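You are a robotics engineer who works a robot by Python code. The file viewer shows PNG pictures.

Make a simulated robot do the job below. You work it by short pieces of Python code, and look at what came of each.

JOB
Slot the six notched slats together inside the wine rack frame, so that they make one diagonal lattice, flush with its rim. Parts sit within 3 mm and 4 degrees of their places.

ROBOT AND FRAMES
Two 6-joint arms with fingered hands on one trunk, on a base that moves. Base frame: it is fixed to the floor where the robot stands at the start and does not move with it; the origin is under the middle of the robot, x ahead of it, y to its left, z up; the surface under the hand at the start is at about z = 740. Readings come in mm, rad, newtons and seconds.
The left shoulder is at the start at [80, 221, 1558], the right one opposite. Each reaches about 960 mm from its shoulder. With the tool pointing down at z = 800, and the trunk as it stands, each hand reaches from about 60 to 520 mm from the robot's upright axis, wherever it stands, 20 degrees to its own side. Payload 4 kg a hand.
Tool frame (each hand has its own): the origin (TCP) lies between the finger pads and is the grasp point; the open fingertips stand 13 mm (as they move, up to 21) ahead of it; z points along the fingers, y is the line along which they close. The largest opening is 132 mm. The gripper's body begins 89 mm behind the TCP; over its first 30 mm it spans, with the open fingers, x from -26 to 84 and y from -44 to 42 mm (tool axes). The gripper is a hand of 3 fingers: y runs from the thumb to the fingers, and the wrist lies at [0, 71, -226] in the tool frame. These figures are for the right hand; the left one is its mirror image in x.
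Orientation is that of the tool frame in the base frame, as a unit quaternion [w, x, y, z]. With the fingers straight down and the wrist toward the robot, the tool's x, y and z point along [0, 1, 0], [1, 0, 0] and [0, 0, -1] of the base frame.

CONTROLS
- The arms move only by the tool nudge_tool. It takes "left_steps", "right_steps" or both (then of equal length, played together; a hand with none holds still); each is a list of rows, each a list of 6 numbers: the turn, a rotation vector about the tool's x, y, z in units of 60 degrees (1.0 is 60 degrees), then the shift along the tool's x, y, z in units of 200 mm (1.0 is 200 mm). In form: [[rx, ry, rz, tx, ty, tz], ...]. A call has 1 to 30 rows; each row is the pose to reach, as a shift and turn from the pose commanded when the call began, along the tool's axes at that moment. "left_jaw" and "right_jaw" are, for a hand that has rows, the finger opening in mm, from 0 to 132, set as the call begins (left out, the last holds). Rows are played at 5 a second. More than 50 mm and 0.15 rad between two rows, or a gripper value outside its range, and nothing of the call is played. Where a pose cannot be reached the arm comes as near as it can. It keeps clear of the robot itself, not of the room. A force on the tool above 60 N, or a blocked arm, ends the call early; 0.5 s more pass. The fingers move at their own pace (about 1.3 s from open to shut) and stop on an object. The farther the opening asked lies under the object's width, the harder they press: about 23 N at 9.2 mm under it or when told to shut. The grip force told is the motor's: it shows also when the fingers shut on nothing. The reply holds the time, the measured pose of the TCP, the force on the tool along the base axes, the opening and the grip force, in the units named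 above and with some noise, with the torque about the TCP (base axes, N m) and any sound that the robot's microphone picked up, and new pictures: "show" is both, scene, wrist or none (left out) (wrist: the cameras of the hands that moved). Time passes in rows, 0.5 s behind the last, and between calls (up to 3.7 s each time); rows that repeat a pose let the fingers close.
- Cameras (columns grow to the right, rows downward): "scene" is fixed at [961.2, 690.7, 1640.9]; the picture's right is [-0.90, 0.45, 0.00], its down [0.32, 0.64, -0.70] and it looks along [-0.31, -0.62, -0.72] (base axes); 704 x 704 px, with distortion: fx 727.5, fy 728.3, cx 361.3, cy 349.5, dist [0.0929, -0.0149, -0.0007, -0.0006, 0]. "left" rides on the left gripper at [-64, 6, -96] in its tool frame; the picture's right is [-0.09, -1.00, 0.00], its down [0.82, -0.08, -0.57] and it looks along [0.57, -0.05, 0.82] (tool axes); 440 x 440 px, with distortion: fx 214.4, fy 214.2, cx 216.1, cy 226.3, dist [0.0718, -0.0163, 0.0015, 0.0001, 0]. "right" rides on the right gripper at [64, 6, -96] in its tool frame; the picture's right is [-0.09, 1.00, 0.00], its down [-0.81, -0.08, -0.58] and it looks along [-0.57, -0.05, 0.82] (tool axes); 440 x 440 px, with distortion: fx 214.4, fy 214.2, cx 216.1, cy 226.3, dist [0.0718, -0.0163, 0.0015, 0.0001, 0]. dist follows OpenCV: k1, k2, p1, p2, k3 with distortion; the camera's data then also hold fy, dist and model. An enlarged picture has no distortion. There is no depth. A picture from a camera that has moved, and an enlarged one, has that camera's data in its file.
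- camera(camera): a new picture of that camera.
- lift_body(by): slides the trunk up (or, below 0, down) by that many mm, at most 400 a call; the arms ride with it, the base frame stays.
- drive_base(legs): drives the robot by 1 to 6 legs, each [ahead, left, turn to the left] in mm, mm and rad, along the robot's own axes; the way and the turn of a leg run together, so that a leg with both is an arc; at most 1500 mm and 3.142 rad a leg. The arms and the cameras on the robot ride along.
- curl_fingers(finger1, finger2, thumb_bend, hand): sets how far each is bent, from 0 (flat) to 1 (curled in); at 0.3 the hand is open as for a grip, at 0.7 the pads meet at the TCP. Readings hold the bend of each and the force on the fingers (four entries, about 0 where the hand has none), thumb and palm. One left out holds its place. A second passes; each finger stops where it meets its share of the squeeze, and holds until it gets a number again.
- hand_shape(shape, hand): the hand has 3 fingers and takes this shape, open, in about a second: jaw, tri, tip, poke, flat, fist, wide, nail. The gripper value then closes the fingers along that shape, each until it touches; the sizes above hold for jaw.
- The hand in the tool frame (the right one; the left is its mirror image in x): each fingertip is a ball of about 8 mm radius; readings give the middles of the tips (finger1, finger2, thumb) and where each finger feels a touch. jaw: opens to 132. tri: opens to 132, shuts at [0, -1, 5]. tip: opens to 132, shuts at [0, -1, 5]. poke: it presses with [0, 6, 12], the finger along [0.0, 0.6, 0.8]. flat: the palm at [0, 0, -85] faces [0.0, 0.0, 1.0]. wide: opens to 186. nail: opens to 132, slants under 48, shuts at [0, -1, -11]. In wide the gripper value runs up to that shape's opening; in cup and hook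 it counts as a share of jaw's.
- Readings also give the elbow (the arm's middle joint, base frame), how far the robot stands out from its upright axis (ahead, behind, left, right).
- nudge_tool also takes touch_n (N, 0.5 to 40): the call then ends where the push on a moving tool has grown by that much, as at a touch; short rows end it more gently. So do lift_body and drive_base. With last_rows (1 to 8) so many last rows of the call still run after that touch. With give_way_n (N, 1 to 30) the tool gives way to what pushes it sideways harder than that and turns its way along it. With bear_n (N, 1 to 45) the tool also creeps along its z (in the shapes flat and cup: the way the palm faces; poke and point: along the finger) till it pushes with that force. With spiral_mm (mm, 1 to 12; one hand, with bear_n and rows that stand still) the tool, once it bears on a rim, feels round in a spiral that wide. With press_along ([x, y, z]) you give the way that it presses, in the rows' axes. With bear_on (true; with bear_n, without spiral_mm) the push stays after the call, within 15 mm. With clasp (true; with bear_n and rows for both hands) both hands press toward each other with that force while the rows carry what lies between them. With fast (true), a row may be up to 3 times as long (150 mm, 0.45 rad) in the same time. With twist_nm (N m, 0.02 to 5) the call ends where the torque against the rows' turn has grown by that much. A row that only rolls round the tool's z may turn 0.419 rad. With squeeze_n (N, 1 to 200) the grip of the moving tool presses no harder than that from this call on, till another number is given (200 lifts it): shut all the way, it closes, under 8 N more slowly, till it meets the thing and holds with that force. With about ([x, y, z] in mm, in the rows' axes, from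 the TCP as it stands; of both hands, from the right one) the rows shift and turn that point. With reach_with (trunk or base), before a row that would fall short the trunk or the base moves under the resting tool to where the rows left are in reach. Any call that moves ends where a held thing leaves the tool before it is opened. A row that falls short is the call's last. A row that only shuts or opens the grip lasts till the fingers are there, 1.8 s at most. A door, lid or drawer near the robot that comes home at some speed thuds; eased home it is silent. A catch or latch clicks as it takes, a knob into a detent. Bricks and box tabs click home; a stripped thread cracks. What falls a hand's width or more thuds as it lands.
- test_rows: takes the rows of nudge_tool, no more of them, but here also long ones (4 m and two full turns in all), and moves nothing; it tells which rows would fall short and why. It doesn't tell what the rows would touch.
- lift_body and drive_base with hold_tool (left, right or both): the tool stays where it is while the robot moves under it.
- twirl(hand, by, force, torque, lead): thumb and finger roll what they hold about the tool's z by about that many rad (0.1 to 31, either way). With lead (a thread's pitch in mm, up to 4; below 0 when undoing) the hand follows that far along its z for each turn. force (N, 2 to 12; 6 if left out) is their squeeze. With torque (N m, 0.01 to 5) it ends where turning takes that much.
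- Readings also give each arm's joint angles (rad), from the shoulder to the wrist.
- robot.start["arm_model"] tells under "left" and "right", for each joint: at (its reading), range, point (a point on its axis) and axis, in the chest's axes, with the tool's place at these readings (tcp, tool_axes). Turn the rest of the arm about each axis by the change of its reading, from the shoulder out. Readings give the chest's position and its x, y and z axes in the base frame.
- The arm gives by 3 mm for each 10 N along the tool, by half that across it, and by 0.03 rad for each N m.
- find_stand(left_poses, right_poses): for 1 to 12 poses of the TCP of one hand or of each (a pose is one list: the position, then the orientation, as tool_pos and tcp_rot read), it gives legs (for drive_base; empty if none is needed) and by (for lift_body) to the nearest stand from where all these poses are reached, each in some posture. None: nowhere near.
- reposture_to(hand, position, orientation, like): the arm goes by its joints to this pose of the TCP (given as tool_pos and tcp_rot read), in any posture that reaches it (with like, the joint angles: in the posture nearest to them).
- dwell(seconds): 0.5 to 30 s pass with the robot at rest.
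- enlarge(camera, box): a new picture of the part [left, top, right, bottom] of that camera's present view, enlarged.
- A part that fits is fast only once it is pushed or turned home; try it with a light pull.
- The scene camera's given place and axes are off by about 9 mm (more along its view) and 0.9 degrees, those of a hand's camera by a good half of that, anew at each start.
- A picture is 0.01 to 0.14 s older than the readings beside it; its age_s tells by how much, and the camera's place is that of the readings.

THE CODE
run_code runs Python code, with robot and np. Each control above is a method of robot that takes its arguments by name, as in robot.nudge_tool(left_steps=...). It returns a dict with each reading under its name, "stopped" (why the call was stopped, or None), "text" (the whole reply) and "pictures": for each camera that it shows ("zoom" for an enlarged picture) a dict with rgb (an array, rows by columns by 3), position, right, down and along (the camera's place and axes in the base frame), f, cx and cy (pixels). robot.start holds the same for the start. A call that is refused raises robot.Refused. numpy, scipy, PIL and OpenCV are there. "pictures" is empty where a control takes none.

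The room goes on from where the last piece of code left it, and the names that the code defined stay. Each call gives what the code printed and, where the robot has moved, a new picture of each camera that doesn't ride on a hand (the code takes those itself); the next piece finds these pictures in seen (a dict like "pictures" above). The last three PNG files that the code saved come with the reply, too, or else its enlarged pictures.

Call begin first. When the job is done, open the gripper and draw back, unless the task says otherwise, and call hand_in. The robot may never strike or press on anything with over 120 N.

Request:
begin()

```text
The code runs in /workdir/runs/start0.
clock: 0.0
left_tool_pos: [600.9, 219.6, 943.0]
left_tcp_rot: [0.001, 0.706, 0.708, 0.001]
left_ft_force: [0.5, -0.1, 0.1]
left_torque: [0.0, -0.02, 0.01]
left_opening: 132.0
left_gripper_force: 0.0
left_shape: jaw
left_bend: [0.3, 0.3, 0.3]
left_finger forces: [0.1, 0.0, 0.1, 0.0, 0.0, 0.1]
left_fingertips: [[-11.8, 73.1, 5.4], [12.4, 74.8, 4.5], [0.8, -75.2, 4.3]]
left_joint angles: [0.002, 0.677, 0.0, 0.649, 0.0, -2.019, 0.0]
left_elbow: [344.9, 218.1, 1291.2]
right_tool_pos: [389.7, -674.6, 941.3]
right_tcp_rot: [-0.001, 0.707, 0.707, 0.0]
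right_ft_force: [0.7, -0.4, -0.2]
right_torque: [0.02, 0.02, 0.03]
right_opening: 131.9
right_gripper_force: 0.0
right_shape: jaw
right_bend: [0.3, 0.3, 0.3]
right_finger forces: [0.0, 0.1, 0.1, 0.1, 0.0, 0.0]
right_fingertips: [[12.9, 74.0, 5.3], [-12.3, 75.0, 5.7], [0.0, -75.1, 3.8]]
right_joint angles: [0.874, 0.688, 0.0, 0.625, -0.527, -1.773, -0.86]
right_elbow: [251.3, -423.8, 1295.6]
trunk travel left (down, up): [-811.0, 29.0]
robot x, y, heading: [1.6, 1.8, -0.0]
stands out: [725.0, 290.0, 291.0, 729.0]
chest position: [4.8, -0.6, 1557.7]
chest axes: [[1.0, 0.0, -0.003], [0.0, 1.0, 0.0013], [0.003, -0.0013, 1.0]]
at 0 s; pictures: scene
```

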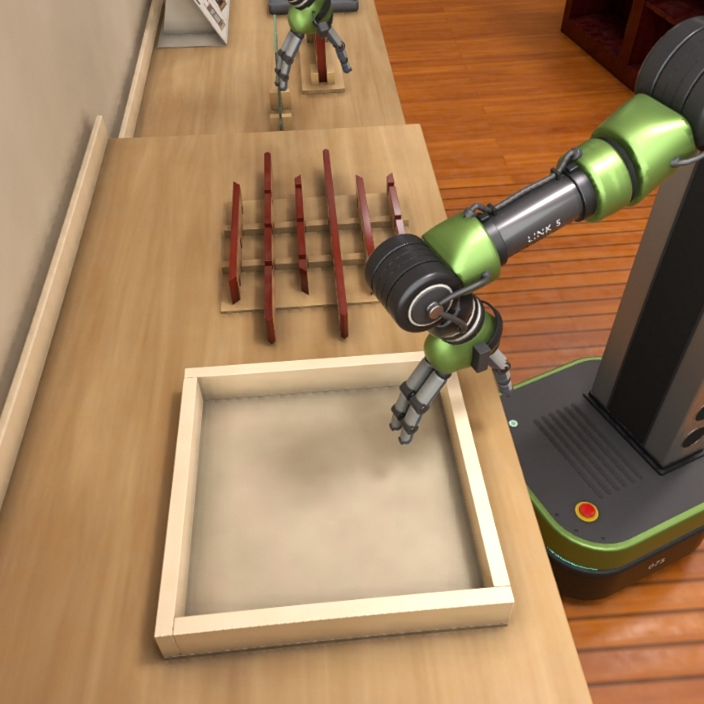

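```python
from PIL import Image
import cv2, os
def save(p,name):
    Image.fromarray(np.asarray(p['rgb']).astype(np.uint8)).save(name)
print(robot.start.keys())
print({k:(v if k!='rgb' else v.shape) for k,v in robot.start['pictures']['scene'].items()})
r=robot.enlarge(camera='scene',box=[200,130,440,370]); save(r['pictures']['zoom'],'z1.png')
print({k:(v if k!='rgb' else v.shape) for k,v in r['pictures']['zoom'].items()})
r=robot.camera(camera='left'); save(r['pictures']['left'],'l.png')
print({k:(v if k!='rgb' else v.shape) for k,v in r['pictures']['left'].items()})
r=robot.camera(camera='right'); save(r['pictures']['right'],'r.png')
print(robot.start['arm_model'])
```

```text
dict_keys(['stopped', 'text', 'clock', 'left_tool_pos', 'left_tcp_rot', 'left_ft_force', 'left_torque', 'left_opening', 'left_gripper_force', 'left_shape', 'left_bend', 'left_finger forces', 'left_fingertips', 'left_joint angles', 'left_elbow', 'right_tool_pos', 'right_tcp_rot', 'right_ft_force', 'right_torque', 'right_opening', 'right_gripper_force', 'right_shape', 'right_bend', 'right_finger forces', 'right_fingertips', 'right_joint angles', 'right_elbow', 'trunk travel left (down, up)', 'robot x, y, heading', 'stands out', 'chest position', 'chest axes', 'pictures', 'arm_model'])
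{'position': array([ 961.2,  690.7, 1640.9]), 'right': array([-0.895 ,  0.4462,  0.    ]), 'down': array([ 0.3196,  0.6411, -0.6977]), 'along': array([-0.3113, -0.6244, -0.7164]), 'f': 727.5, 'cx': 361.3, 'cy': 349.5, 'fy': 728.3, 'dist': array([ 0.0929, -0.0149, -0.0007, -0.0006,  0.    ]), 'model': 'radial', 'age_s': 0.082, 'rgb': (704, 704, 3)}
{'position': array([ 961.2,  690.7, 1640.9]), 'right': array([-0.895 ,  0.4462,  0.    ]), 'down': array([ 0.3196,  0.6411, -0.6977]), 'along': array([-0.3113, -0.6244, -0.7164]), 'f': 2141.7, 'cx': 472.3, 'cy': 641.6, 'age_s': 0.082, 'rgb': (704, 704, 3)}
{'position': array([ 606.7,  155.4, 1039.2]), 'right': array([-0.9956, -0.0939, -0.0021]), 'down': array([-0.078 ,  0.8144,  0.575 ]), 'along': array([-0.0522,  0.5727, -0.8181]), 'f': 214.4, 'cx': 216.1, 'cy': 226.3, 'fy': 214.2, 'dist': array([ 0.0718, -0.0163,  0.0015,  0.0001,  0.    ]), 'model': 'radial', 'age_s': 0.027, 'rgb': (440, 440, 3)}
{'left': {'at': [0.00105, 0.67684, 0.0, 0.64961, 0.00035, -2.02022, 0.00017], 'range': [[-1.8675, 1.8675], [-1.15192, 2.16421], [0.0, 0.0], [0.03491, 2.56563], [-2.86234, 2.86234], [-2.00713, 2.00713], [-3.00197, 3.00197]], 'point': [[75.0, 222.9, 103.7], [75.3, 222.8, 0.1], [146.0, 222.8, -87.4], [340.6, 222.7, -267.7], [437.8, 222.7, -330.7], [663.6, 222.9, -386.2], [619.0, 222.8, -440.2]], 'axis': [[-0.003, 0.0013, 1.0], [0.001, -1.0, 0.0013], [0.0, 0.0, 0.0], [0.001, -1.0, 0.0013], [-0.971, -0.0007, 0.2389], [0.0011, -1.0, 0.0017], [0.637, 0.002, 0.7709]], 'slides': [False, False, False, False, False, False, False], 'tcp': [594.6, 222.5, -612.3], 'tool_axes': [[-0.0012, 1.0, -0.0016], [1.0, 0.0012, 0.0075], [0.0075, -0.0016, -1.0]]}, 'right': {'at': [0.87493, 0.68818, 0.0, 0.62448, -0.52657, -1.77378, -0.85957], 'range': [[-1.8675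, 1.8675], [-1.15192, 2.16421], [0.0, 0.0], [0.03491, 2.56563], [-2.86234, 2.86234], [-2.00713, 2.00713], [-3.00197, 3.00197]], 'point': [[75.0, -218.7, 104.3], [75.3, -218.8, 0.6], [121.4, -273.8, -86.0], [247.6, -424.5, -264.1], [309.4, -498.4, -328.4], [453.8, -671.0, -387.1], [409.0, -671.1, -441.0]], 'axis': [[0.003, -0.0013, -1.0], [-0.7675, -0.6411, -0.0015], [0.0, 0.0, 0.0], [-0.7675, -0.6411, -0.0015], [0.6206, -0.7424, -0.2523], [-0.5828, -0.652, 0.485], [-0.6389, -0.0011, -0.7693]], 'slides': [False, False, False, False, False, False, False], 'tcp': [384.2, -671.3, -613.1], 'tool_axes': [[0.0, 1.0, -0.0014], [1.0, 0.0, 0.005], [0.005, -0.0014, -1.0]]}}
at 0 s; pictures: z1.png, l.png, r.png
```

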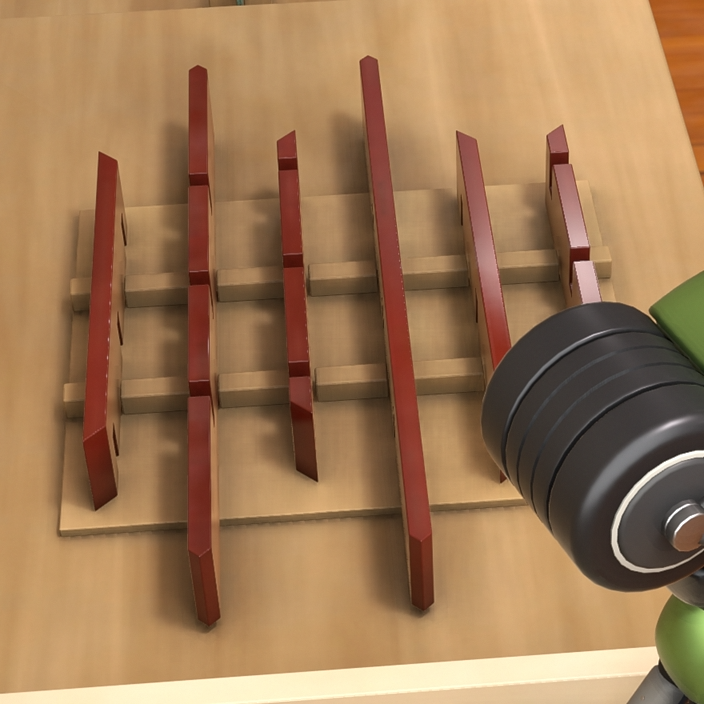

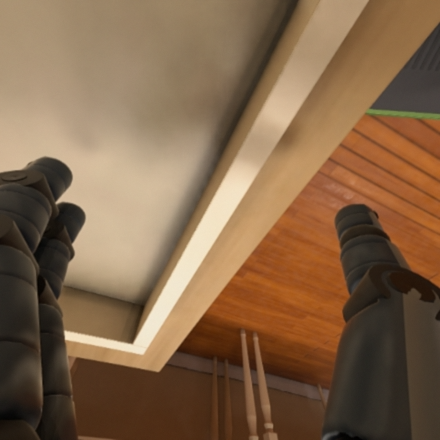

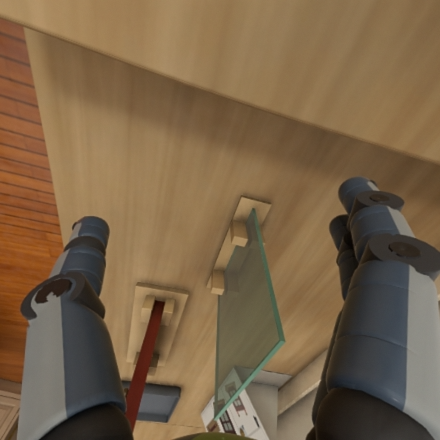

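```python
from scipy.spatial.transform import Rotation as Rot
np.set_printoptions(precision=2,suppress=True,linewidth=150)
def ray(p,u,v):
    fx=p['f']; fy=p.get('fy',fx)
    if 'dist' in p and p['dist'] is not None:
        K=np.array([[fx,0,p['cx']],[0,fy,p['cy']],[0,0,1.]])
        x,y=cv2.undistortPointsIter(np.array([[[u,v]]],float),K,np.asarray(p['dist'],float),None,None,(3,50,1e-9))[0,0]
    else:
        x=(u-p['cx'])/fx; y=(v-p['cy'])/fy
    d=x*np.asarray(p['right'])+y*np.asarray(p['down'])+np.asarray(p['along'])
    return np.asarray(p['position'],float),d/np.linalg.norm(d)
def onz(p,u,v,z):
    o,d=ray(p,u,v); return o+d*(z-o[2])/d[2]
def proj(p,P):
    P=np.atleast_2d(np.asarray(P,float))-p['position']
    x=P@p['right']/(P@p['along']); y=P@p['down']/(P@p['along'])
    if 'dist' in p:
        k1,k2,p1,p2,k3=p['dist']; r2=x*x+y*y; s=1+k1*r2+k2*r2*r2+k3*r2**3
        x,y=x*s+2*p1*x*y+p2*(r2+2*x*x), y*s+p1*(r2+2*y*y)+2*p2*x*y
    return np.c_[x*p['f']+p['cx'], y*p.get('fy',p['f'])+p['cy']]
S0=robot.start['pictures']['scene']
for n,(u,v,z) in dict(f1=(185,369,790),f2=(155,638,790),f3=(513,600,790),f1b=(163,658,740),f3b=(508,624,740),t1=(420,124,740),t2=(592,703,740),t3=(108,139,740),h1=(221,311,745),h2=(227,201,745),h3=(401,192,745)).items():
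    print(n,onz(S0,u,v,z))
r=robot.enlarge(camera='scene',box=[130,310,524,704]); save(r['pictures']['zoom'],'z1.png')
r=robot.enlarge(camera='scene',box=[220,0,400,180]); save(r['pictures']['zoom'],'z2.png')
r=robot.enlarge(camera='scene',box=[210,165,330,285]); save(r['pictures']['zoom'],'z3.png')
```

```text
f1 [ 860.32 -136.82  790.  ]
f2 [1014.2  260.4  790. ]
f3 [615.73 409.58 790.  ]
f1b [1014.93  263.07  740.  ]
f3b [619.06 415.82 740.  ]
t1 [  98.97 -717.32  740.  ]
t2 [585.18 532.74 740.  ]
t3 [ 794.22 -975.04  740.  ]
h1 [ 755.28 -289.77  745.  ]
h2 [ 631.01 -611.2   745.  ]
h3 [ 282.92 -477.1   745.  ]
at 0 s; pictures: z1.png, z2.png, z3.png
```

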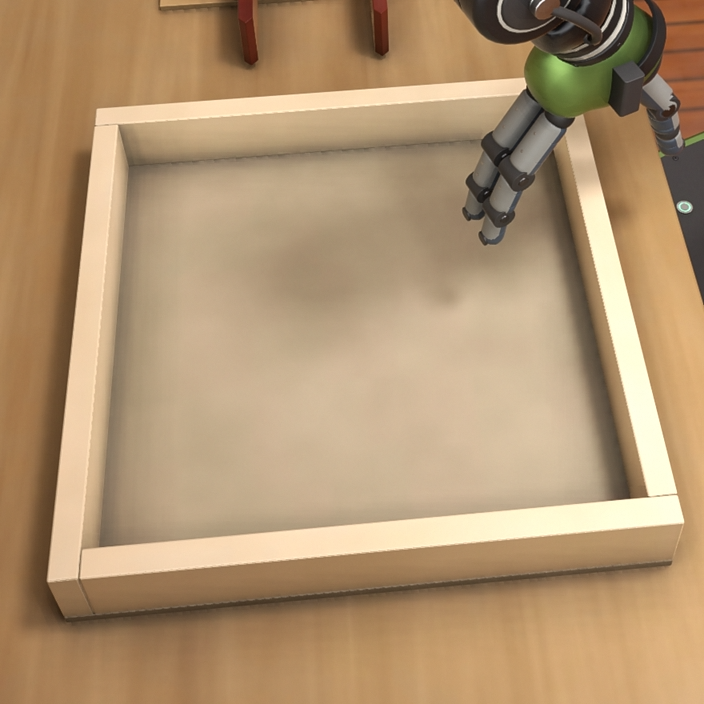

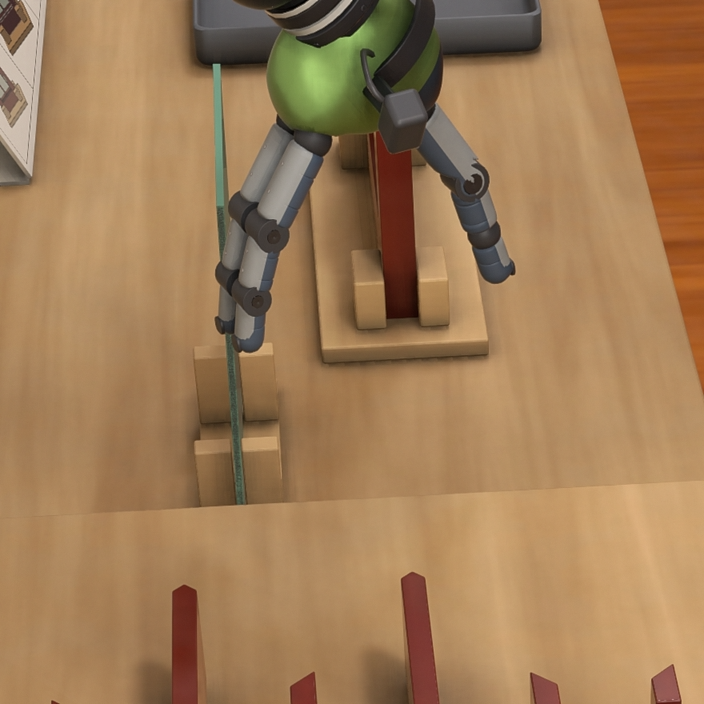

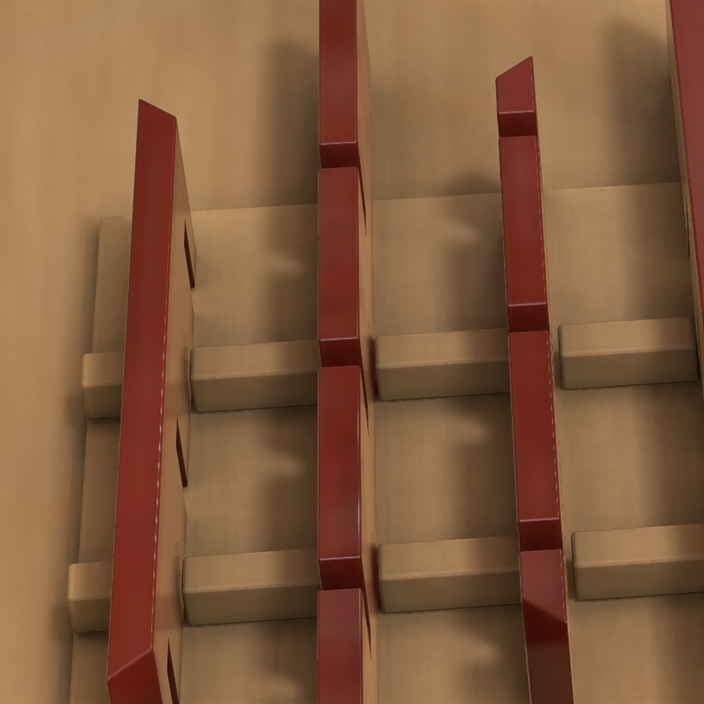

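```python
import time
AM=robot.start['arm_model']
IDX=[0,1,3,4,5,6]
def fk_chest(hand,q):
    m=AM[hand]; R=np.eye(3); t=np.zeros(3); pts=[]
    for i in range(7):
        p=np.array(m['point'][i]); pts.append(R@p+t)
        if i==2: continue
        a=np.array(m['axis'][i]); a=a/np.linalg.norm(a)
        Ri=Rot.from_rotvec(a*(q[i]-m['at'][i])).as_matrix()
        t=t+R@(p-Ri@p); R=R@Ri
    return R@np.array(m['tcp'])+t, R@np.array(m['tool_axes']).T, pts
from scipy.optimize import least_squares
def ik_chest(hand,P,R,q0,lim=True):
    rg=np.array(AM[hand]['range'])[IDX]
    def full(x):
        q=np.zeros(7); q[IDX]=x; return q
    def res(x):
        p,r,_=fk_chest(hand,full(x))
        return np.r_[(p-P)/200,Rot.from_matrix(r@R.T).as_rotvec()]
    x0=np.clip(np.array(q0)[IDX],rg[:,0]+1e-3,rg[:,1]-1e-3)
    s=least_squares(res,x0,bounds=(rg[:,0],rg[:,1]),max_nfev=60)
    return full(s.x),np.linalg.norm(s.fun)
def Rdown(yaw):
    # tool y (thumb->fingers) at heading yaw (deg), z down
    c,s=np.cos(np.radians(yaw)),np.sin(np.radians(yaw))
    y=np.array([c,s,0]); z=np.array([0,0,-1.]); return np.c_[np.cross(y,z),y,z]
print(Rdown(0))
for chestz in (1400,1250):
  for dist in (400,550,680):
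    q=np.array(robot.start['left_joint angles']); out=[]
    for yaw in range(0,361,45):
        q,e=ik_chest('left',np.array([75+dist,223,790-chestz]),Rdown(yaw),q if yaw not in (225,) else q*[ -1,1,1,1,-1,1,-1])
        print(chestz,dist,yaw,q,round(e,3))
```

```text
[[-0.  1.  0.]
 [ 1.  0.  0.]
 [ 0.  0. -1.]]
1400 400 0 [ 0.    0.8   0.    0.23 -0.   -2.01 -0.  ] 0.373
1400 400 45 [ 0.1   0.14  0.    1.46  0.48 -2.01  0.84] 0.136
1400 400 90 [ 0.18  0.06  0.    1.58  0.7  -1.74  1.48] 0.0
1400 400 135 [ 0.14 -0.08  0.    1.74  0.57 -1.25  2.14] 0.0
1400 400 180 [ 0.06 -0.15  0.    1.8   0.12 -0.95  3.  ] 0.076
1400 400 225 [-0.14 -0.08  0.    1.73 -0.57 -1.25 -2.15] 0.0
1400 400 270 [-0.17  0.06  0.    1.58 -0.7  -1.74 -1.48] 0.0
1400 400 315 [-0.09  0.14  0.    1.46 -0.49 -2.01 -0.85] 0.134
1400 400 360 [ 0.    0.11  0.    1.45 -0.   -2.01 -0.  ] 0.312
1400 550 0 [ 0.    0.91  0.    0.21 -0.   -1.8  -0.  ] 0.029
1400 550 45 [ 0.08  0.77  0.    0.49  0.44 -1.8   0.68] 0.0
1400 550 90 [ 0.13  0.52  0.    0.93  0.69 -1.56  1.4 ] 0.0
1400 550 135 [ 0.1   0.34  0.    1.21  0.58 -1.14  2.12] 0.0
1400 550 180 [ 0.04  0.26  0.    1.31  0.12 -0.88  3.  ] 0.082
1400 550 225 [-0.1   0.34  0.    1.21 -0.58 -1.14 -2.12] 0.0
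1400 550 270 [-0.13  0.52  0.    0.93 -0.69 -1.56 -1.4 ] 0.0
1400 550 315 [-0.08  0.77  0.    0.49 -0.44 -1.8  -0.68] 0.0
1400 550 360 [ 0.    0.91  0.    0.21 -0.   -1.8  -0.  ] 0.029
1400 680 0 [ 0.    0.97  0.    0.21 -0.   -1.58 -0.  ] 0.408
1400 680 45 [ 0.06  0.96  0.    0.21  0.44 -1.47  0.6 ] 0.356
1400 680 90 [ 0.1   0.93  0.    0.21  0.74 -1.17  1.16] 0.222
1400 680 135 [ 0.08  0.91  0.    0.21  0.78 -0.74  1.79] 0.07
1400 680 180 [ 0.01  0.99  0.    0.03  0.13 -0.32  3.  ] 0.035
1400 680 225 [-0.07  0.91  0.    0.21 -0.78 -0.74 -1.79] 0.07
1400 680 270 [-0.09  0.93  0.    0.21 -0.74 -1.17 -1.16] 0.222
1400 680 315 [-0.06  0.95  0.    0.21 -0.44 -1.47 -0.6 ] 0.356
1400 680 360 [ 0.    0.97  0.    0.21 -0.   -1.58 -0.  ] 0.408
1250 400 0 [ 0.    1.04  0.    0.03 -0.   -2.01 -0.  ] 0.748
1250 400 45 [ 0.08  1.05  0.    0.03  0.45 -2.01  0.81] 0.717
1250 400 90 [ 0.19  1.06  0.    0.03  0.72 -1.9   1.35] 0.816
1250 400 135 [ 0.18  1.07  0.    0.03  0.67 -1.53  2.03] 0.99
1250 400 180 [ 0.05  1.09  0.    0.03  0.12 -1.26  3.  ] 1.09
1250 400 225 [-0.18  1.07  0.    0.03 -0.67 -1.53 -2.03] 0.991
1250 400 270 [-0.19  1.06  0.    0.03 -0.72 -1.9  -1.35] 0.817
1250 400 315 [-0.08  1.05  0.    0.03 -0.46 -2.01 -0.81] 0.717
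1250 400 360 [ 0.    1.04  0.    0.03 -0.   -2.01 -0.  ] 0.748
1250 550 0 [ 0.    1.18  0.    0.03 -0.   -2.01 -0.  ] 0.194
1250 550 45 [ 0.08  1.18  0.    0.03  0.45 -1.94  0.71] 0.234
1250 550 90 [ 0.14  1.17  0.    0.03  0.7  -1.65  1.34] 0.381
1250 550 135 [ 0.12  1.17  0.    0.03  0.63 -1.26  2.04] 0.554
1250 550 180 [ 0.03  1.18  0.    0.03  0.12 -1.01  3.  ] 0.646
1250 550 225 [-0.12  1.17  0.    0.03 -0.63 -1.26 -2.04] 0.554
1250 550 270 [-0.13  1.17  0.    0.03 -0.7  -1.65 -1.34] 0.381
1250 550 315 [-0.08  1.18  0.    0.03 -0.45 -1.94 -0.71] 0.234
1250 550 360 [ 0.    1.18  0.    0.03 -0.   -2.01 -0.  ] 0.194
1250 680 0 [ 0.    1.16  0.    0.21 -0.   -1.91 -0.  ] 0.211
1250 680 45 [ 0.07  1.15  0.    0.21  0.45 -1.78  0.72] 0.153
1250 680 90 [ 0.1   1.14  0.    0.21  0.7  -1.46  1.35] 0.005
1250 680 135 [ 0.09  1.21  0.    0.03  0.65 -0.99  1.98] 0.153
1250 680 180 [ 0.02  1.21  0.    0.03  0.12 -0.72  3.  ] 0.243
1250 680 225 [-0.08  1.21  0.    0.03 -0.66 -0.99 -1.98] 0.153
1250 680 270 [-0.1   1.14  0.    0.21 -0.7  -1.46 -1.35] 0.005
1250 680 315 [-0.07  1.15  0.    0.21 -0.45 -1.78 -0.72] 0.153
1250 680 360 [ 0.    1.16  0.    0.21 -0.   -1.91 -0.  ] 0.211
at 0 s; pictures: none, as the robot has not moved
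```

```python
A=[];
for i in range(8):
    r=robot.dwell(seconds=0.5)
    A.append(np.r_[r['left_tool_pos'],np.array(r['left_tcp_rot'])*1000,r['robot x, y, heading'],r['chest position'],r['left_ft_force']])
A=np.array(A); print(A.mean(0)); print(A.std(0)); print(r['text']); print(repr(r['left_tool_pos']),repr(r['left_tcp_rot']),repr(r['left_joint angles']))
print(robot.camera(camera='left').keys())
TH=np.radians(-21.25)
U=np.array([np.cos(TH),np.sin(TH),0]); W=np.array([-np.sin(TH),np.cos(TH),0]); Z=np.array([0,0,1.])
def uw(P): P=np.asarray(P); return np.array([P@U,P@W,P@Z]).T
Zp=robot.enlarge(camera='scene',box=[200,130,440,370])['pictures']['zoom']
for n,(u,v) in dict(s1a=(99,152),s1b=(83,441),s2a=(198,65),s2b=(201,556),s3a=(295,131),s3b=(312,419),s4a=(368,56),s4b=(421,540),s5a=(457,131),s6a=(563,125),n21=(199,178),n22=(199,278),n23=(200,388),n31=(288,163),n32=(293,260),n33=(299,369)).items():
    print(n,uw(onz(Zp,u,v,795)))
for (u,v) in [(560,548),(600,552),(704,500),(505,398),(585,360)]:
    print(u,v,onz(S0,u,v,250),onz(S0,u,v,300))
```

```text
[ 600.79  219.5   943.      0.    706.    708.      1.      1.6     1.8     0.      4.8    -0.6  1557.7     0.03    0.09   -0.15]
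[0.03 0.   0.   0.   0.   0.   0.   0.   0.   0.   0.   0.   0.   0.42 0.47 0.48]
clock: 4.1
left_tool_pos: [600.8, 219.5, 943.0]
left_tcp_rot: [0.0, 0.706, 0.708, 0.001]
left_ft_force: [0.3, 0.8, -0.6]
left_mean force: [-0.02, -0.55, 0.2]
left_torque: [-0.01, -0.01, 0.02]
left_opening: 132.0
left_gripper_force: 0.0
left_shape: jaw
left_bend: [0.3, 0.3, 0.3]
left_finger forces: [0.0, 0.0, 0.0, 0.0, 0.0, 0.0]
left_fingertips: [[-11.8, 73.1, 5.4], [12.4, 74.8, 4.5], [0.8, -75.2, 4.3]]
left_joint angles: [0.0, 0.677, 0.0, 0.648, 0.0, -2.021, 0.002]
left_elbow: [344.1, 220.0, 1291.4]
right_tool_pos: [389.7, -674.2, 941.7]
right_tcp_rot: [-0.001, 0.707, 0.707, 0.0]
right_ft_force: [-1.0, 0.8, 0.7]
right_mean force: [-0.04, -0.02, -0.57]
right_torque: [-0.01, 0.0, -0.02]
right_opening: 131.9
right_gripper_force: 0.0
right_shape: jaw
right_bend: [0.3, 0.3, 0.3]
right_finger forces: [0.0, 0.0, 0.1, 0.0, 0.0, 0.1]
right_fingertips: [[12.9, 74.0, 5.3], [-12.3, 75.0, 5.7], [0.0, -75.1, 3.8]]
right_joint angles: [0.874, 0.688, 0.0, 0.627, -0.527, -1.777, -0.86]
right_elbow: [250.7, -425.1, 1294.2]
trunk travel left (down, up): [-811.0, 29.0]
robot x, y, heading: [1.6, 1.8, -0.0]
stands out: [726.0, 290.0, 291.0, 729.0]
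chest position: [4.8, -0.6, 1557.7]
chest axes: [[1.0, 0.0, -0.003], [0.0, 1.0, 0.0013], [0.003, -0.0013, 1.0]]
[600.8, 219.5, 943.0] [0.0, 0.706, 0.708, 0.001] [0.0, 0.677, 0.0, 0.648, 0.0, -2.021, 0.002]
dict_keys(['stopped', 'text', 'taken', 'pictures'])
s1a [ 789.47 -335.12  795.  ]
s1b [789.8  -19.01 795.  ]
s2a [ 719.26 -445.89  795.  ]
s2b [718.86  89.26 795.  ]
s3a [ 650.12 -349.51  795.  ]
s3b [650.64 -27.04 795.  ]
s4a [ 592.01 -447.05  795.  ]
s4b [592.18  87.41 795.  ]
s5a [ 534.28 -338.87  795.  ]
s6a [ 457.53 -339.71  795.  ]
n21 [ 718.93 -295.89  795.  ]
n22 [ 719.26 -178.6   795.  ]
n23 [718.96 -63.45 795.  ]
n31 [ 656.42 -308.92  795.  ]
n32 [ 656.76 -193.02  795.  ]
n33 [656.85 -76.69 795.  ]
560 548 [243.29 181.04 250.  ] [269.1  199.36 300.  ]
600 552 [174.91 223.94 250.  ] [203.17 240.72 300.  ]
704 500 [-108.15  222.24  250.  ] [-69.71 239.08 300.  ]
505 398 [ 110.94 -210.2   250.  ] [ 141.5  -177.81  300.  ]
585 360 [-148.84 -226.59  250.  ] [-108.94 -193.62  300.  ]
at 4 s; pictures: scene, 017_zoom.png
```

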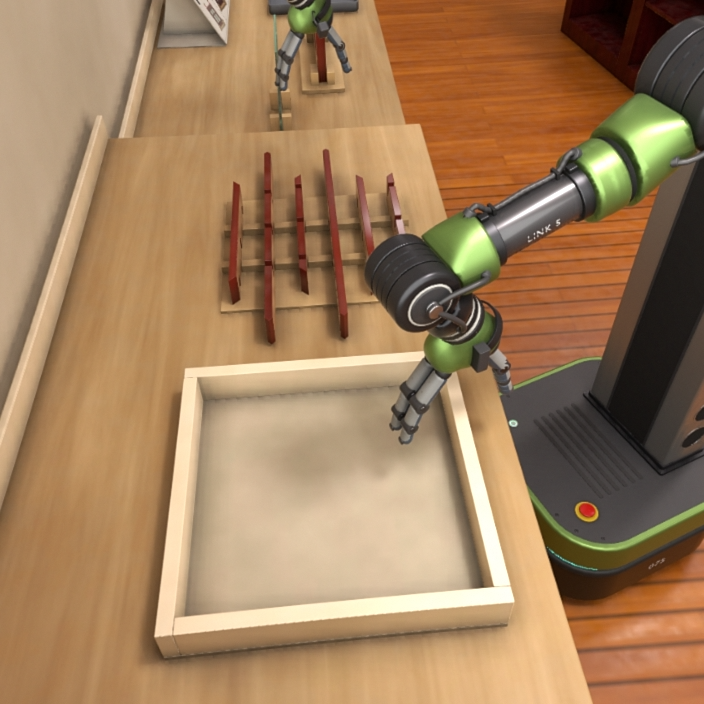

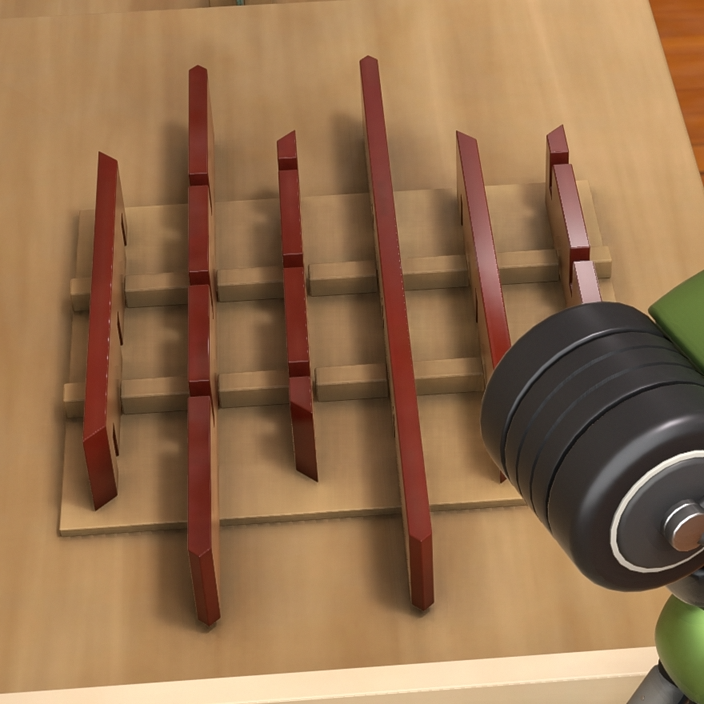

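```python
import pickle
last=dict(r)
def upd(r):
    for k,v in r.items():
        if k!='pictures': last[k]=v
    return r
def q2R(q): return Rot.from_quat([q[1],q[2],q[3],q[0]]).as_matrix()
def R2q(R): q=Rot.from_matrix(R).as_quat(); return [q[3],q[0],q[1],q[2]]
def pose(h): return np.array(last[h+'_tool_pos'],float), q2R(last[h+'_tcp_rot'])
def yawof(R): return np.degrees(np.arctan2(R[1,1],R[0,1]))
def T(u,w,z): return u*U+w*W+z*Z
def RT(yaw): return Rdown(yaw+np.degrees(TH))
def row(P0,R0,P,R): return list(Rot.from_matrix(R0.T@R).as_rotvec()/(np.pi/3))+list(R0.T@(P-P0)/200)
def path(h,wps,step=35,rstep=0.12,start=None):
    P0,R0=start or pose(h); out=[]; Pa,Ra=P0,R0
    for P,R in wps:
        rv=Rot.from_matrix(Ra.T@R).as_rotvec()
        n=max(1,int(np.ceil(max(np.linalg.norm(P-Pa)/step,np.linalg.norm(rv)/rstep))))
        for i in range(1,n+1): out.append((Pa+(P-Pa)*i/n, Ra@Rot.from_rotvec(rv*i/n).as_matrix()))
        Pa,Ra=P,R
    return out
def st(h):
    P,R=pose(h)
    print(h,'uwz',uw(P),'yaw %.1f'%(yawof(R)-np.degrees(TH)),'zaxis',uw(R[:,2]).round(3).tolist(),'F',uw(np.array(last[h+'_ft_force'])),'open',last[h+'_opening'],'grip',last[h+'_gripper_force'],'q',np.array(last[h+'_joint angles']),'stop:',last['stopped'])
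def test(h,wps):
    P0,R0=pose(h)
    r=robot.test_rows(**{h+'_steps':[row(P0,R0,P,R) for P,R in wps]}); return r['text']
def go(h,wps,step=35,rstep=0.12,jaw=None,hold=0,**kw):
    pp=path(h,wps,step,rstep); pp+= [pp[-1]]*hold
    P0,R0=pose(h)
    while pp:
        ch,pp=pp[:30],pp[30:]
        a={h+'_steps':[row(P0,R0,P,R) for P,R in ch]}
        if jaw is not None: a[h+'_jaw']=jaw
        r=upd(robot.nudge_tool(**a,**kw))
        if r['stopped']: print('STOPPED',r['stopped']); return r
        P0,R0=ch[-1]
    return r
for h in ('left','right'): st(h)
P,R=pose('left'); print(test('left',[(P+[-30,0,20],Rdown(40)),(P+[-100,0,80],Rdown(90)),(P+[-180,0,80],Rdown(120))]))
P,R=pose('right'); print(test('right',[(P+[0,0,50],Rdown(0)),(P+[0,100,80],Rdown(45)),(P+[0,250,80],Rdown(100))]))
```

```text
left uwz [480.4  422.33 943.  ] yaw 21.4 zaxis [0.001, 0.002, -1.0] F [-0.01  0.85 -0.6 ] open 132.0 grip 0.0 q [ 0.    0.68  0.    0.65  0.   -2.02  0.  ] stop: None
right uwz [ 607.56 -487.12  941.7 ] yaw 21.3 zaxis [-0.002, 0.001, -1.0] F [-1.22  0.38  0.7 ] open 131.9 grip 0.0 q [ 0.87  0.69  0.    0.63 -0.53 -1.78 -0.86] stop: None
left hand would fall short: row 1, 2, 3 (row 1: joint 5 at its end (1 is at the shoulder); short by 36.0 mm and 0.663 rad; another posture of the arm reaches the last pose; with reach_with the robot looks for a place from which the rows are in reach)
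left fingertips at the last pose, as now bent (base frame): [[392.0, 292.0, 1018.0], [371.0, 280.0, 1018.0], [456.0, 156.0, 1020.0]]
every row is in reach
right fingertips at the last pose, as now bent (base frame): [[364.0, -351.0, 1017.0], [387.0, -347.0, 1017.0], [401.0, -496.0, 1018.0]]
at 4 s; pictures: scene
```

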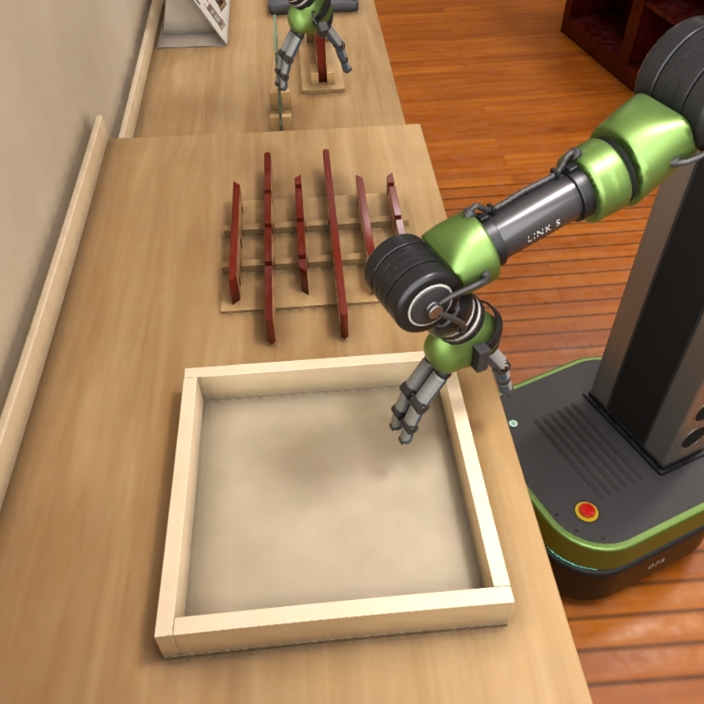

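```python
P,R=pose('left')
for s in (1,-1):
    wps=[(P+[10,0,0],Rdown(10*s)),(P+[10,0,0],Rdown(45*s)),(P+[0,0,20],Rdown(90*s)),(P+[-50,0,80],Rdown(120*s))]
    print(s,test('left',wps))
    q=np.array(last['left_joint angles'])
    for Pp,Rp in wps:
        q,e=ik_chest('left',Pp-np.array(last['chest position']),Rp,q); print(q,round(e,3))
```

```text
1 every row is in reach
left fingertips at the last pose, as now bent (base frame): [[522.0, 291.0, 1019.0], [501.0, 279.0, 1019.0], [586.0, 156.0, 1020.0]]
[ 0.02  0.77  0.    0.46  0.11 -1.93  0.16] 0.0
[ 0.08  0.65  0.    0.69  0.45 -1.88  0.72] 0.0
[ 0.13  0.4   0.    1.16  0.69 -1.65  1.47] 0.0
[ 0.13  0.16  0.    1.67  0.64 -1.54  2.04] 0.0
-1 every row is in reach
left fingertips at the last pose, as now bent (base frame): [[501.0, 163.0, 1019.0], [522.0, 151.0, 1019.0], [586.0, 286.0, 1020.0]]
[-0.02  0.77  0.    0.46 -0.1  -1.93 -0.15] 0.0
[-0.09  0.65  0.    0.68 -0.45 -1.88 -0.71] 0.0
[-0.14  0.41  0.    1.15 -0.69 -1.65 -1.46] 0.0
[-0.15  0.17  0.    1.67 -0.64 -1.54 -2.03] 0.0
at 4 s; pictures: scene
```

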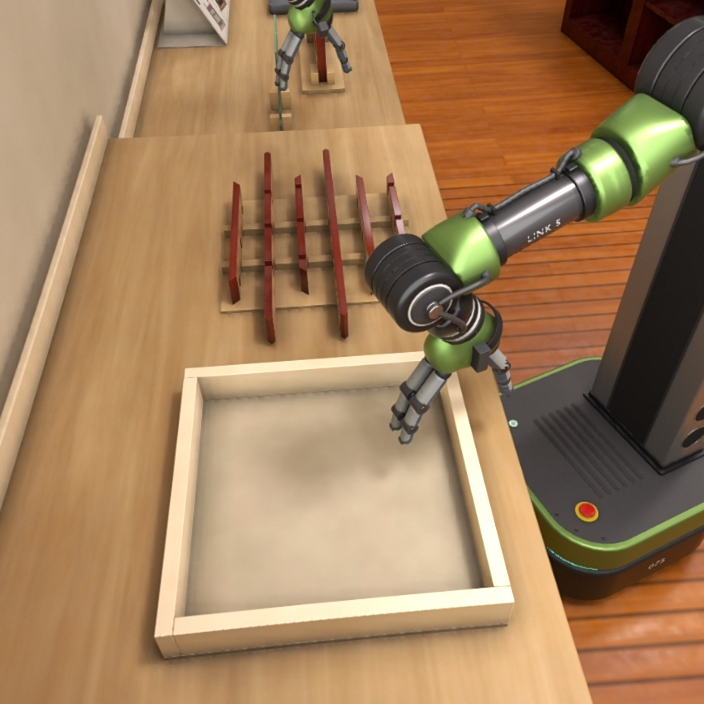

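```python
P,R=pose('left')
go('left',[(P+[10,0,0],Rdown(-10)),(P+[10,0,0],Rdown(-45)),(P+[0,0,20],Rdown(-90)),(P+[-50,0,80],Rdown(-120))]); st('left')
P,R=pose('right'); go('right',[(P+[0,0,50],Rdown(0)),(P+[0,100,80],Rdown(45)),(P+[0,250,160],Rdown(100))]); st('right')
def seed(yaw):
    y=(yaw+180)%360-180
    return np.array([0.1*np.sin(np.radians(y)),0.4,0,1.1,0.68*np.sin(np.radians(y)),-1.5,np.radians(y)*0.95])
def margin(hand,q):
    rg=np.array(AM[hand]['range']); m=np.minimum(q-rg[:,0],rg[:,1]-q); m[3]=q[3]-0.45
    return m[IDX].min()
for yaw in (0,-30,-45,-135,-160):
    print('rel yaw',yaw,' columns dist 350..750')
    for dz in (-750,-700,-650,-600,-550,-500,-450,-400,-350):
        s=''
        for dist in range(350,751,50):
            q,e=ik_chest('left',np.array([75+dist,223,dz]),Rdown(yaw),seed(yaw))
            s+=('%6.2f'%margin('left',q) if e<1e-3 else '     -')
        print(dz,s)
```

```text
left uwz [ 433.61  404.67 1026.  ] yaw -99.0 zaxis [-0.002, -0.0, -1.0] F [ 0.35 -0.08  0.1 ] open 132.0 grip 0.0 q [-0.14  0.16  0.    1.69 -0.64 -1.55 -2.04] stop: None
right uwz [ 513.42 -252.48 1102.  ] yaw 121.2 zaxis [0.003, 0.004, -1.0] F [ 0.14 -0.37 -0.5 ] open 131.9 grip 0.0 q [ 0.42 -0.08  0.    2.2  -0.56 -1.66 -2.35] stop: None
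rel yaw 0  columns dist 350..750
-750   0.13  0.19     -     -     -     -     -     -     -
-700      -  0.01  0.14     -     -     -     -     -     -
-650      -     -     -  0.09     -     -     -     -     -
-600      -     -     -     -     -     -     -     -     -
-550      -     -     -     -     -     -     -     -     -
-500      -     -     -     -     -     -     -     -     -
-450      -     -     -     -     -     -     -     -     -
-400      -     -     -     -     -     -     -     -     -
-350      -     -     -     -     -     -     -     -     -
rel yaw -30  columns dist 350..750
-750   0.18  0.26     -     -     -     -     -     -     -
-700   0.01  0.07  0.17     -     -     -     -     -     -
-650      -     -     -  0.12     -     -     -     -     -
-600      -     -     -     - -0.04     -     -     -     -
-550      -     -     -     -     -     -     -     -     -
-500      -     -     -     -     -     -     -     -     -
-450      -     -     -     -     -     -     -     -     -
-400      -     -     -     -     -     -     -     -     -
-350      -     -     -     -     -     -     -     -     -
rel yaw -45  columns dist 350..750
-750   0.24  0.32     -     -     -     -     -     -     -
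-700   0.08  0.13  0.22     -     -     -     -     -     -
-650      -     -  0.05  0.16     -     -     -     -     -
-600      -     -     -     -  0.13     -     -     -     -
-550      -     -     -     -     -     -     -     -     -
-500      -     -     -     -     -  0.00     -     -     -
-450      -     -     -     -     -     -     -     -     -
-400      -     -     -     -     -     -     -     -     -
-350      -     -     -     -     -     -     -     -     -
rel yaw -135  columns dist 350..750
-750   0.91  0.76  0.58  0.32     -     -     -     -     -
-700   0.97  0.98  0.82  0.62  0.34     -     -     -     -
-650   0.85  0.86  0.88  0.83  0.61  0.29     -     -     -
-600   0.73  0.74  0.76  0.79  0.80  0.54  0.13     -     -
-550   0.60  0.61  0.63  0.67  0.72  0.72  0.41     -     -
-500   0.47  0.49  0.51  0.55  0.60  0.67  0.58  0.16     -
-450   0.34  0.36  0.39  0.43  0.49  0.56  0.65  0.36     -
-400   0.20  0.22  0.26  0.31  0.37  0.45  0.55  0.48     -
-350   0.05  0.09  0.14  0.20  0.27  0.35  0.45  0.57  0.07
rel yaw -160  columns dist 350..750
-750   0.59  0.57  0.57  0.43  0.05     -     -     -     -
-700   0.49  0.47  0.46  0.47  0.46  0.04     -     -     -
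-650   0.42  0.40  0.39  0.39  0.41  0.42     -     -     -
-600   0.36  0.34  0.34  0.34  0.35  0.37  0.32     -     -
-550   0.31  0.30  0.29  0.29  0.30  0.32  0.35  0.08     -
-500   0.27  0.25  0.25  0.25  0.26  0.27  0.30  0.34     -
-450   0.22  0.21  0.21  0.21  0.22  0.24  0.26  0.30 -0.11
-400   0.18  0.17  0.17  0.18  0.19  0.21  0.23  0.26  0.18
-350   0.13  0.13  0.13  0.14  0.16  0.18  0.20  0.23  0.28
at 14 s; pictures: scene
```

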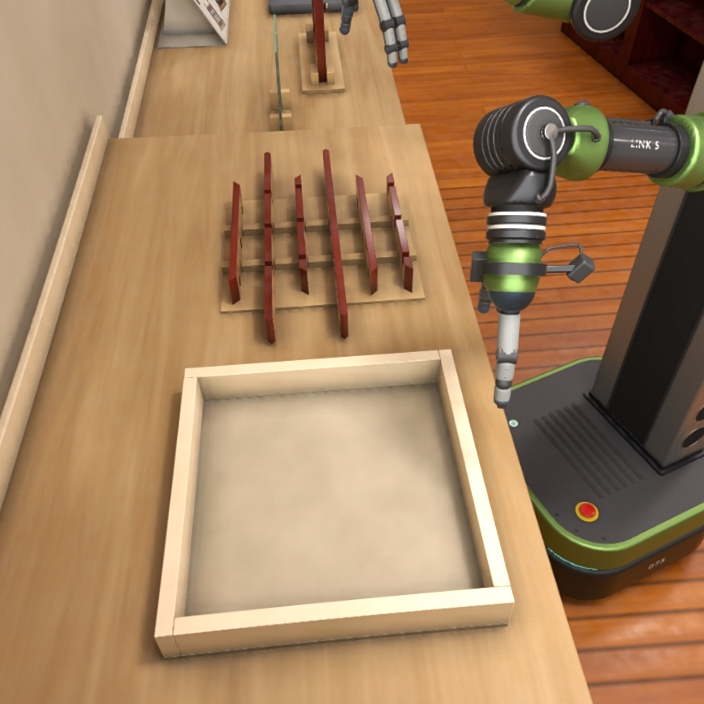

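```python
r=upd(robot.drive_base(legs=[[0,0,float(TH)],[15,172,0]])); print(r['text'])
st('left'); st('right')
t0=time.time()
p=robot.camera(camera='left')['pictures']['left']; save(p,'l.png'); print(time.time()-t0)
t0=time.time()
z=robot.enlarge(camera='left',box=[150,100,260,210])['pictures']['zoom']; save(z,'z1.png'); print(time.time()-t0)
print({k:(v if k!='rgb' else v.shape) for k,v in z.items()})
print({k:(repr(v.tolist()) if isinstance(v,np.ndarray) else v) for k,v in p.items() if k!='rgb'})
p=robot.camera(camera='right')['pictures']['right']; save(p,'r.png')
```

```text
clock: 16.3
left_tool_pos: [668.7, 176.4, 1022.6]
left_tcp_rot: [0.002, 0.904, -0.428, -0.002]
left_ft_force: [0.3, -0.2, 0.7]
left_torque: [-0.02, 0.03, 0.02]
left_opening: 132.0
left_gripper_force: 0.0
left_shape: jaw
left_bend: [0.3, 0.3, 0.3]
left_finger forces: [0.0, 0.1, 0.0, 0.0, 0.0, 0.1]
left_fingertips: [[-11.8, 73.1, 5.4], [12.4, 74.8, 4.5], [0.8, -75.2, 4.3]]
left_joint angles: [-0.143, 0.161, 0.0, 1.686, -0.641, -1.55, -2.039]
left_elbow: [314.8, 288.5, 1193.2]
right_tool_pos: [292.4, -369.4, 1103.9]
right_tcp_rot: [0.001, 0.091, 0.996, -0.002]
right_ft_force: [0.4, 0.6, 0.0]
right_torque: [-0.05, 0.01, 0.01]
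right_opening: 131.9
right_gripper_force: 0.1
right_shape: jaw
right_bend: [0.3, 0.3, 0.3]
right_finger forces: [0.0, 0.1, 0.0, 0.0, 0.0, 0.0]
right_fingertips: [[12.9, 74.0, 5.3], [-12.3, 75.0, 5.7], [0.0, -75.1, 3.8]]
right_joint angles: [0.429, -0.077, 0.0, 2.197, -0.555, -1.658, -2.358]
right_elbow: [82.8, -84.2, 1184.3]
trunk travel left (down, up): [-811.0, 29.0]
robot x, y, heading: [76.6, 159.6, -0.355]
stands out: [601.0, 290.0, 311.0, 504.0]
chest position: [82.1, 164.3, 1557.7]
chest axes: [[0.9368, -0.3498, -0.0021], [0.3498, 0.9368, -0.0058], [0.004, 0.0047, 1.0]]
left uwz [ 559.3   406.77 1022.6 ] yaw -119.4 zaxis [-0.004, -0.004, -1.0] F [ 0.35 -0.08  0.7 ] open 132.0 grip 0.0 q [-0.14  0.16  0.    1.69 -0.64 -1.55 -2.04] stop: None
right uwz [ 406.4  -238.31 1103.9 ] yaw 100.8 zaxis [0.003, -0.003, -1.0] F [0.16 0.7  0.  ] open 131.9 grip 0.1 q [ 0.43 -0.08  0.    2.2  -0.56 -1.66 -2.36] stop: None
0.6182396411895752
0.494915246963501
{'position': array([ 625.6,  221. , 1120.3]), 'right': array([ 0.71,  0.7 , -0.01]), 'down': array([ 0.58, -0.58,  0.57]), 'along': array([ 0.4 , -0.41, -0.82]), 'f': 862.4, 'cx': 264.0, 'cy': 501.9, 'age_s': 0.049, 'rgb': (440, 440, 3)}
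{'position': '[625.6, 221.0, 1120.3]', 'right': '[0.7115, 0.7025, -0.0054]', 'down': '[0.5772, -0.5802, 0.5747]', 'along': '[0.4006, -0.412, -0.8184]', 'f': 214.4, 'cx': 216.1, 'cy': 226.3, 'fy': 214.2, 'dist': '[0.0718, -0.0163, 0.0015, 0.0001, 0.0]', 'model': 'radial', 'age_s': 0.049}
at 16 s; pictures: scene, l.png, z1.png, r.png
```

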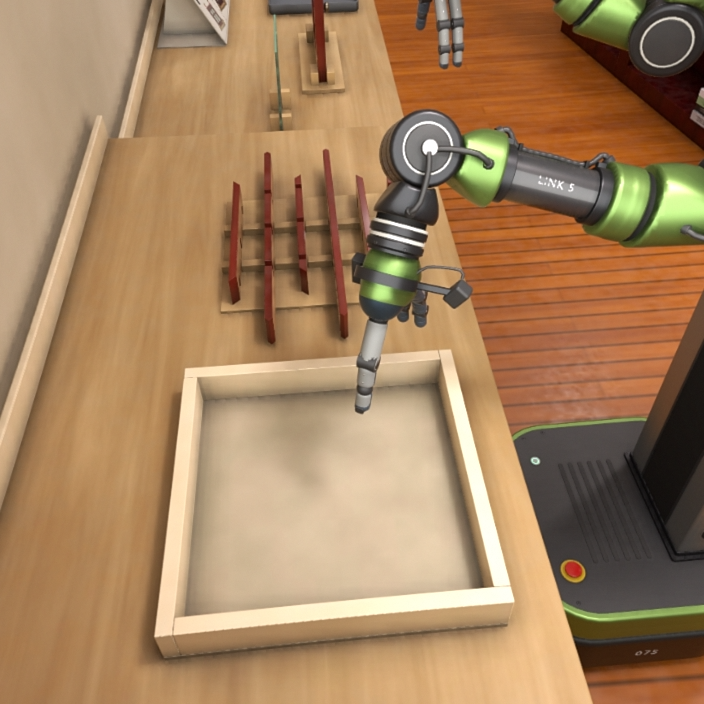

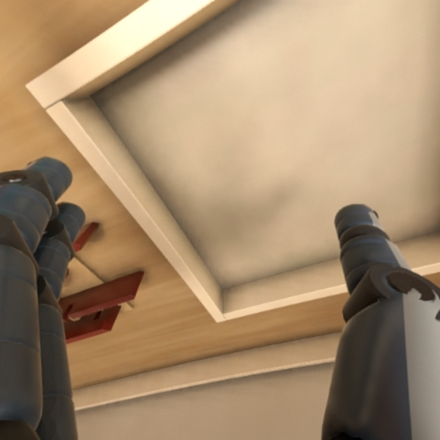

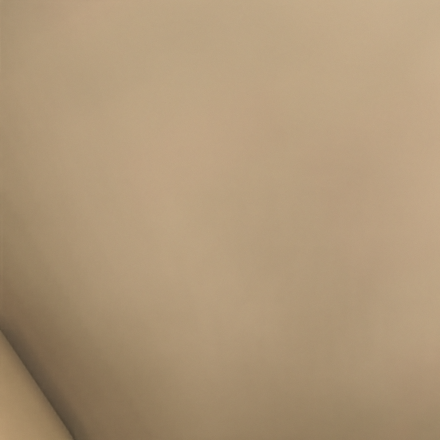

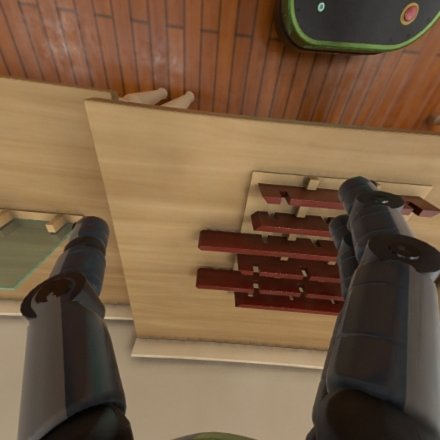

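```python
def tiles(cam,n=3,box=None):
    N=704 if cam=='scene' else 440
    box=box or [0,0,N,N]; out=[]
    wx=(box[2]-box[0])/n; ny=int(round((box[3]-box[1])/wx)); 
    for j in range(ny):
        for i in range(n):
            b=[box[0]+i*wx,box[1]+j*wx,box[0]+(i+1)*wx,min(N,box[1]+(j+1)*wx)]
            out.append(robot.enlarge(camera=cam,box=[int(round(x)) for x in b])['pictures']['zoom'])
    return out
VIEWS=[]
def view(cam,tag,n=3,box=None):
    upd(robot.dwell(seconds=0.7))
    p=robot.camera(camera=cam)['pictures'][cam]
    v=dict(cam=cam,tag=tag,full=p,tiles=tiles(cam,n,box),read=dict(last)); VIEWS.append(v); return v
def sheet(ims,name,cols=3):
    ims=[np.asarray(i) for i in ims]
    while len(ims)%cols: ims.append(np.zeros_like(ims[0]))
    Image.fromarray(np.vstack([np.hstack(ims[i:i+cols]) for i in range(0,len(ims),cols)]).astype(np.uint8)).save(name)
def tilt(R,ax,deg): return R@Rot.from_euler(ax,deg,degrees=True).as_matrix()
r=upd(robot.hand_shape(shape='wide',hand='left'))
poses=[(T(560,470,980),RT(-135)),(T(540,400,960),RT(-90)),(T(640,520,960),RT(-165)),(T(600,420,1020),tilt(RT(-120),'y',-28)),(T(690,340,900),RT(-135)),(T(500,330,900),RT(-100))]
print(test('left',poses))
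```

```text
left hand would fall short: row 3 (row 3: joint 6 at its end (1 is at the shoulder); short by 5.0 mm and 0.052 rad; another posture of the arm reaches the last pose; with reach_with the robot looks for a place from which the rows are in reach)
left fingertips at the last pose, as now bent (base frame): [[522.0, 46.0, 913.0], [542.0, 33.0, 913.0], [638.0, 214.0, 915.0]]
at 17 s; pictures: scene
```

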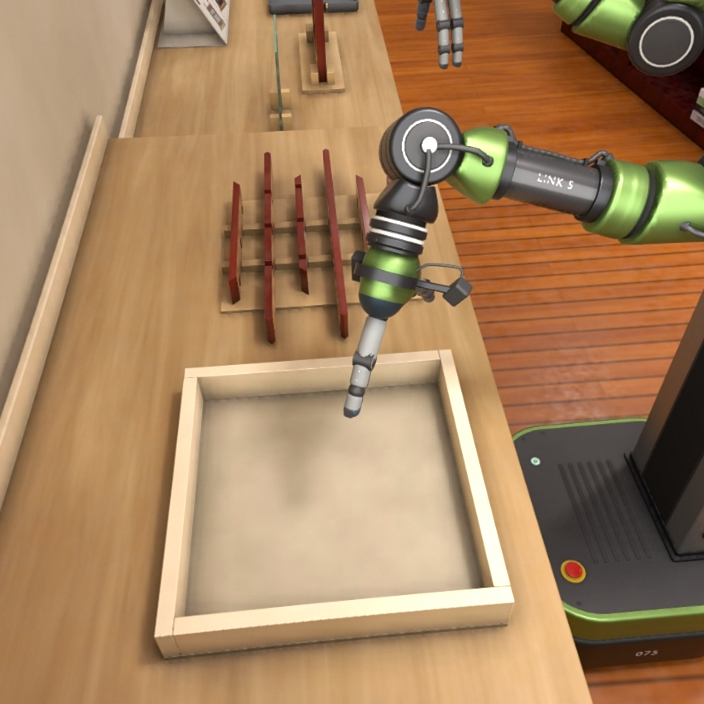

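```python
poses[2]=(T(640,500,960),RT(-155))
print(test('left',poses))
for i,ps in enumerate(poses):
    go('left',[ps]); v=view('left','frame%d'%i); st('left')
sheet([v['full']['rgb'] for v in VIEWS],'a.png')
sheet([t['rgb'] for t in VIEWS[3]['tiles']],'b.png')
for t in VIEWS[3]['tiles']: print(t['f'],t['cx'],t['cy'],t['position'],t['along'].tolist())
```

```text
every row is in reach
left fingertips at the last pose, as now bent (base frame): [[522.0, 46.0, 913.0], [542.0, 33.0, 913.0], [638.0, 214.0, 915.0]]
left uwz [558.29 471.18 980.1 ] yaw -135.2 zaxis [0.003, -0.003, -1.0] F [ 0.2  -0.24  1.2 ] open 183.3 grip 0.2 q [ 0.05  0.09  0.    1.64 -0.47 -1.21 -2.37] stop: None
left uwz [539.1  399.13 959.9 ] yaw -89.7 zaxis [-0.003, 0.004, -1.0] F [ 0.27 -0.43  0.1 ] open 183.3 grip 0.0 q [-0.16  0.19  0.    1.46 -0.7  -1.73 -1.51] stop: None
left uwz [645.7  500.24 960.6 ] yaw -155.1 zaxis [0.001, -0.003, -1.0] F [ 0.13 -0.06  0.  ] open 183.3 grip 0.1 q [ 0.14  0.31  0.    1.3  -0.22 -0.94 -2.79] stop: None
left uwz [ 595.77  420.31 1019.6 ] yaw -120.2 zaxis [-0.409, 0.236, -0.881] F [-0.02 -0.22  0.4 ] open 183.3 grip 0.1 q [-0.17  0.54  0.    1.04 -0.82 -1.68 -2.17] stop: None
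left uwz [693.76 341.89 899.6 ] yaw -134.7 zaxis [0.0, 0.002, -1.0] F [0.28 0.11 0.  ] open 183.3 grip 0.2 q [-0.2   0.63  0.    0.6  -0.73 -0.93 -1.81] stop: None
left uwz [497.46 327.68 901.1 ] yaw -100.1 zaxis [0.006, 0.003, -1.0] F [-0.09  0.5  -0.2 ] open 183.3 grip 0.1 q [-0.35  0.1   0.    1.4  -0.69 -1.61 -1.4 ] stop: None
677.3 646.6 678.5 [ 696.5  179.3 1136.4] [0.1144, -0.0593, -0.9917]
656.3 208.3 661.0 [ 696.5  179.3 1136.4] [0.1144, -0.0593, -0.9917]
677.3 -229.3 677.9 [ 696.5  179.3 1136.4] [0.1144, -0.0593, -0.9917]
654.9 637.7 239.1 [ 696.5  179.3 1136.4] [0.1144, -0.0593, -0.9917]
650.6 208.4 239.0 [ 696.5  179.3 1136.4] [0.1144, -0.0593, -0.9917]
655.9 -220.5 239.0 [ 696.5  179.3 1136.4] [0.1144, -0.0593, -0.9917]
677.3 646.3 -198.5 [ 696.5  179.3 1136.4] [0.1144, -0.0593, -0.9917]
655.9 208.4 -190.5 [ 696.5  179.3 1136.4] [0.1144, -0.0593, -0.9917]
678.4 -229.5 -198.7 [ 696.5  179.3 1136.4] [0.1144, -0.0593, -0.9917]
at 33 s; pictures: scene, a.png, b.png
```

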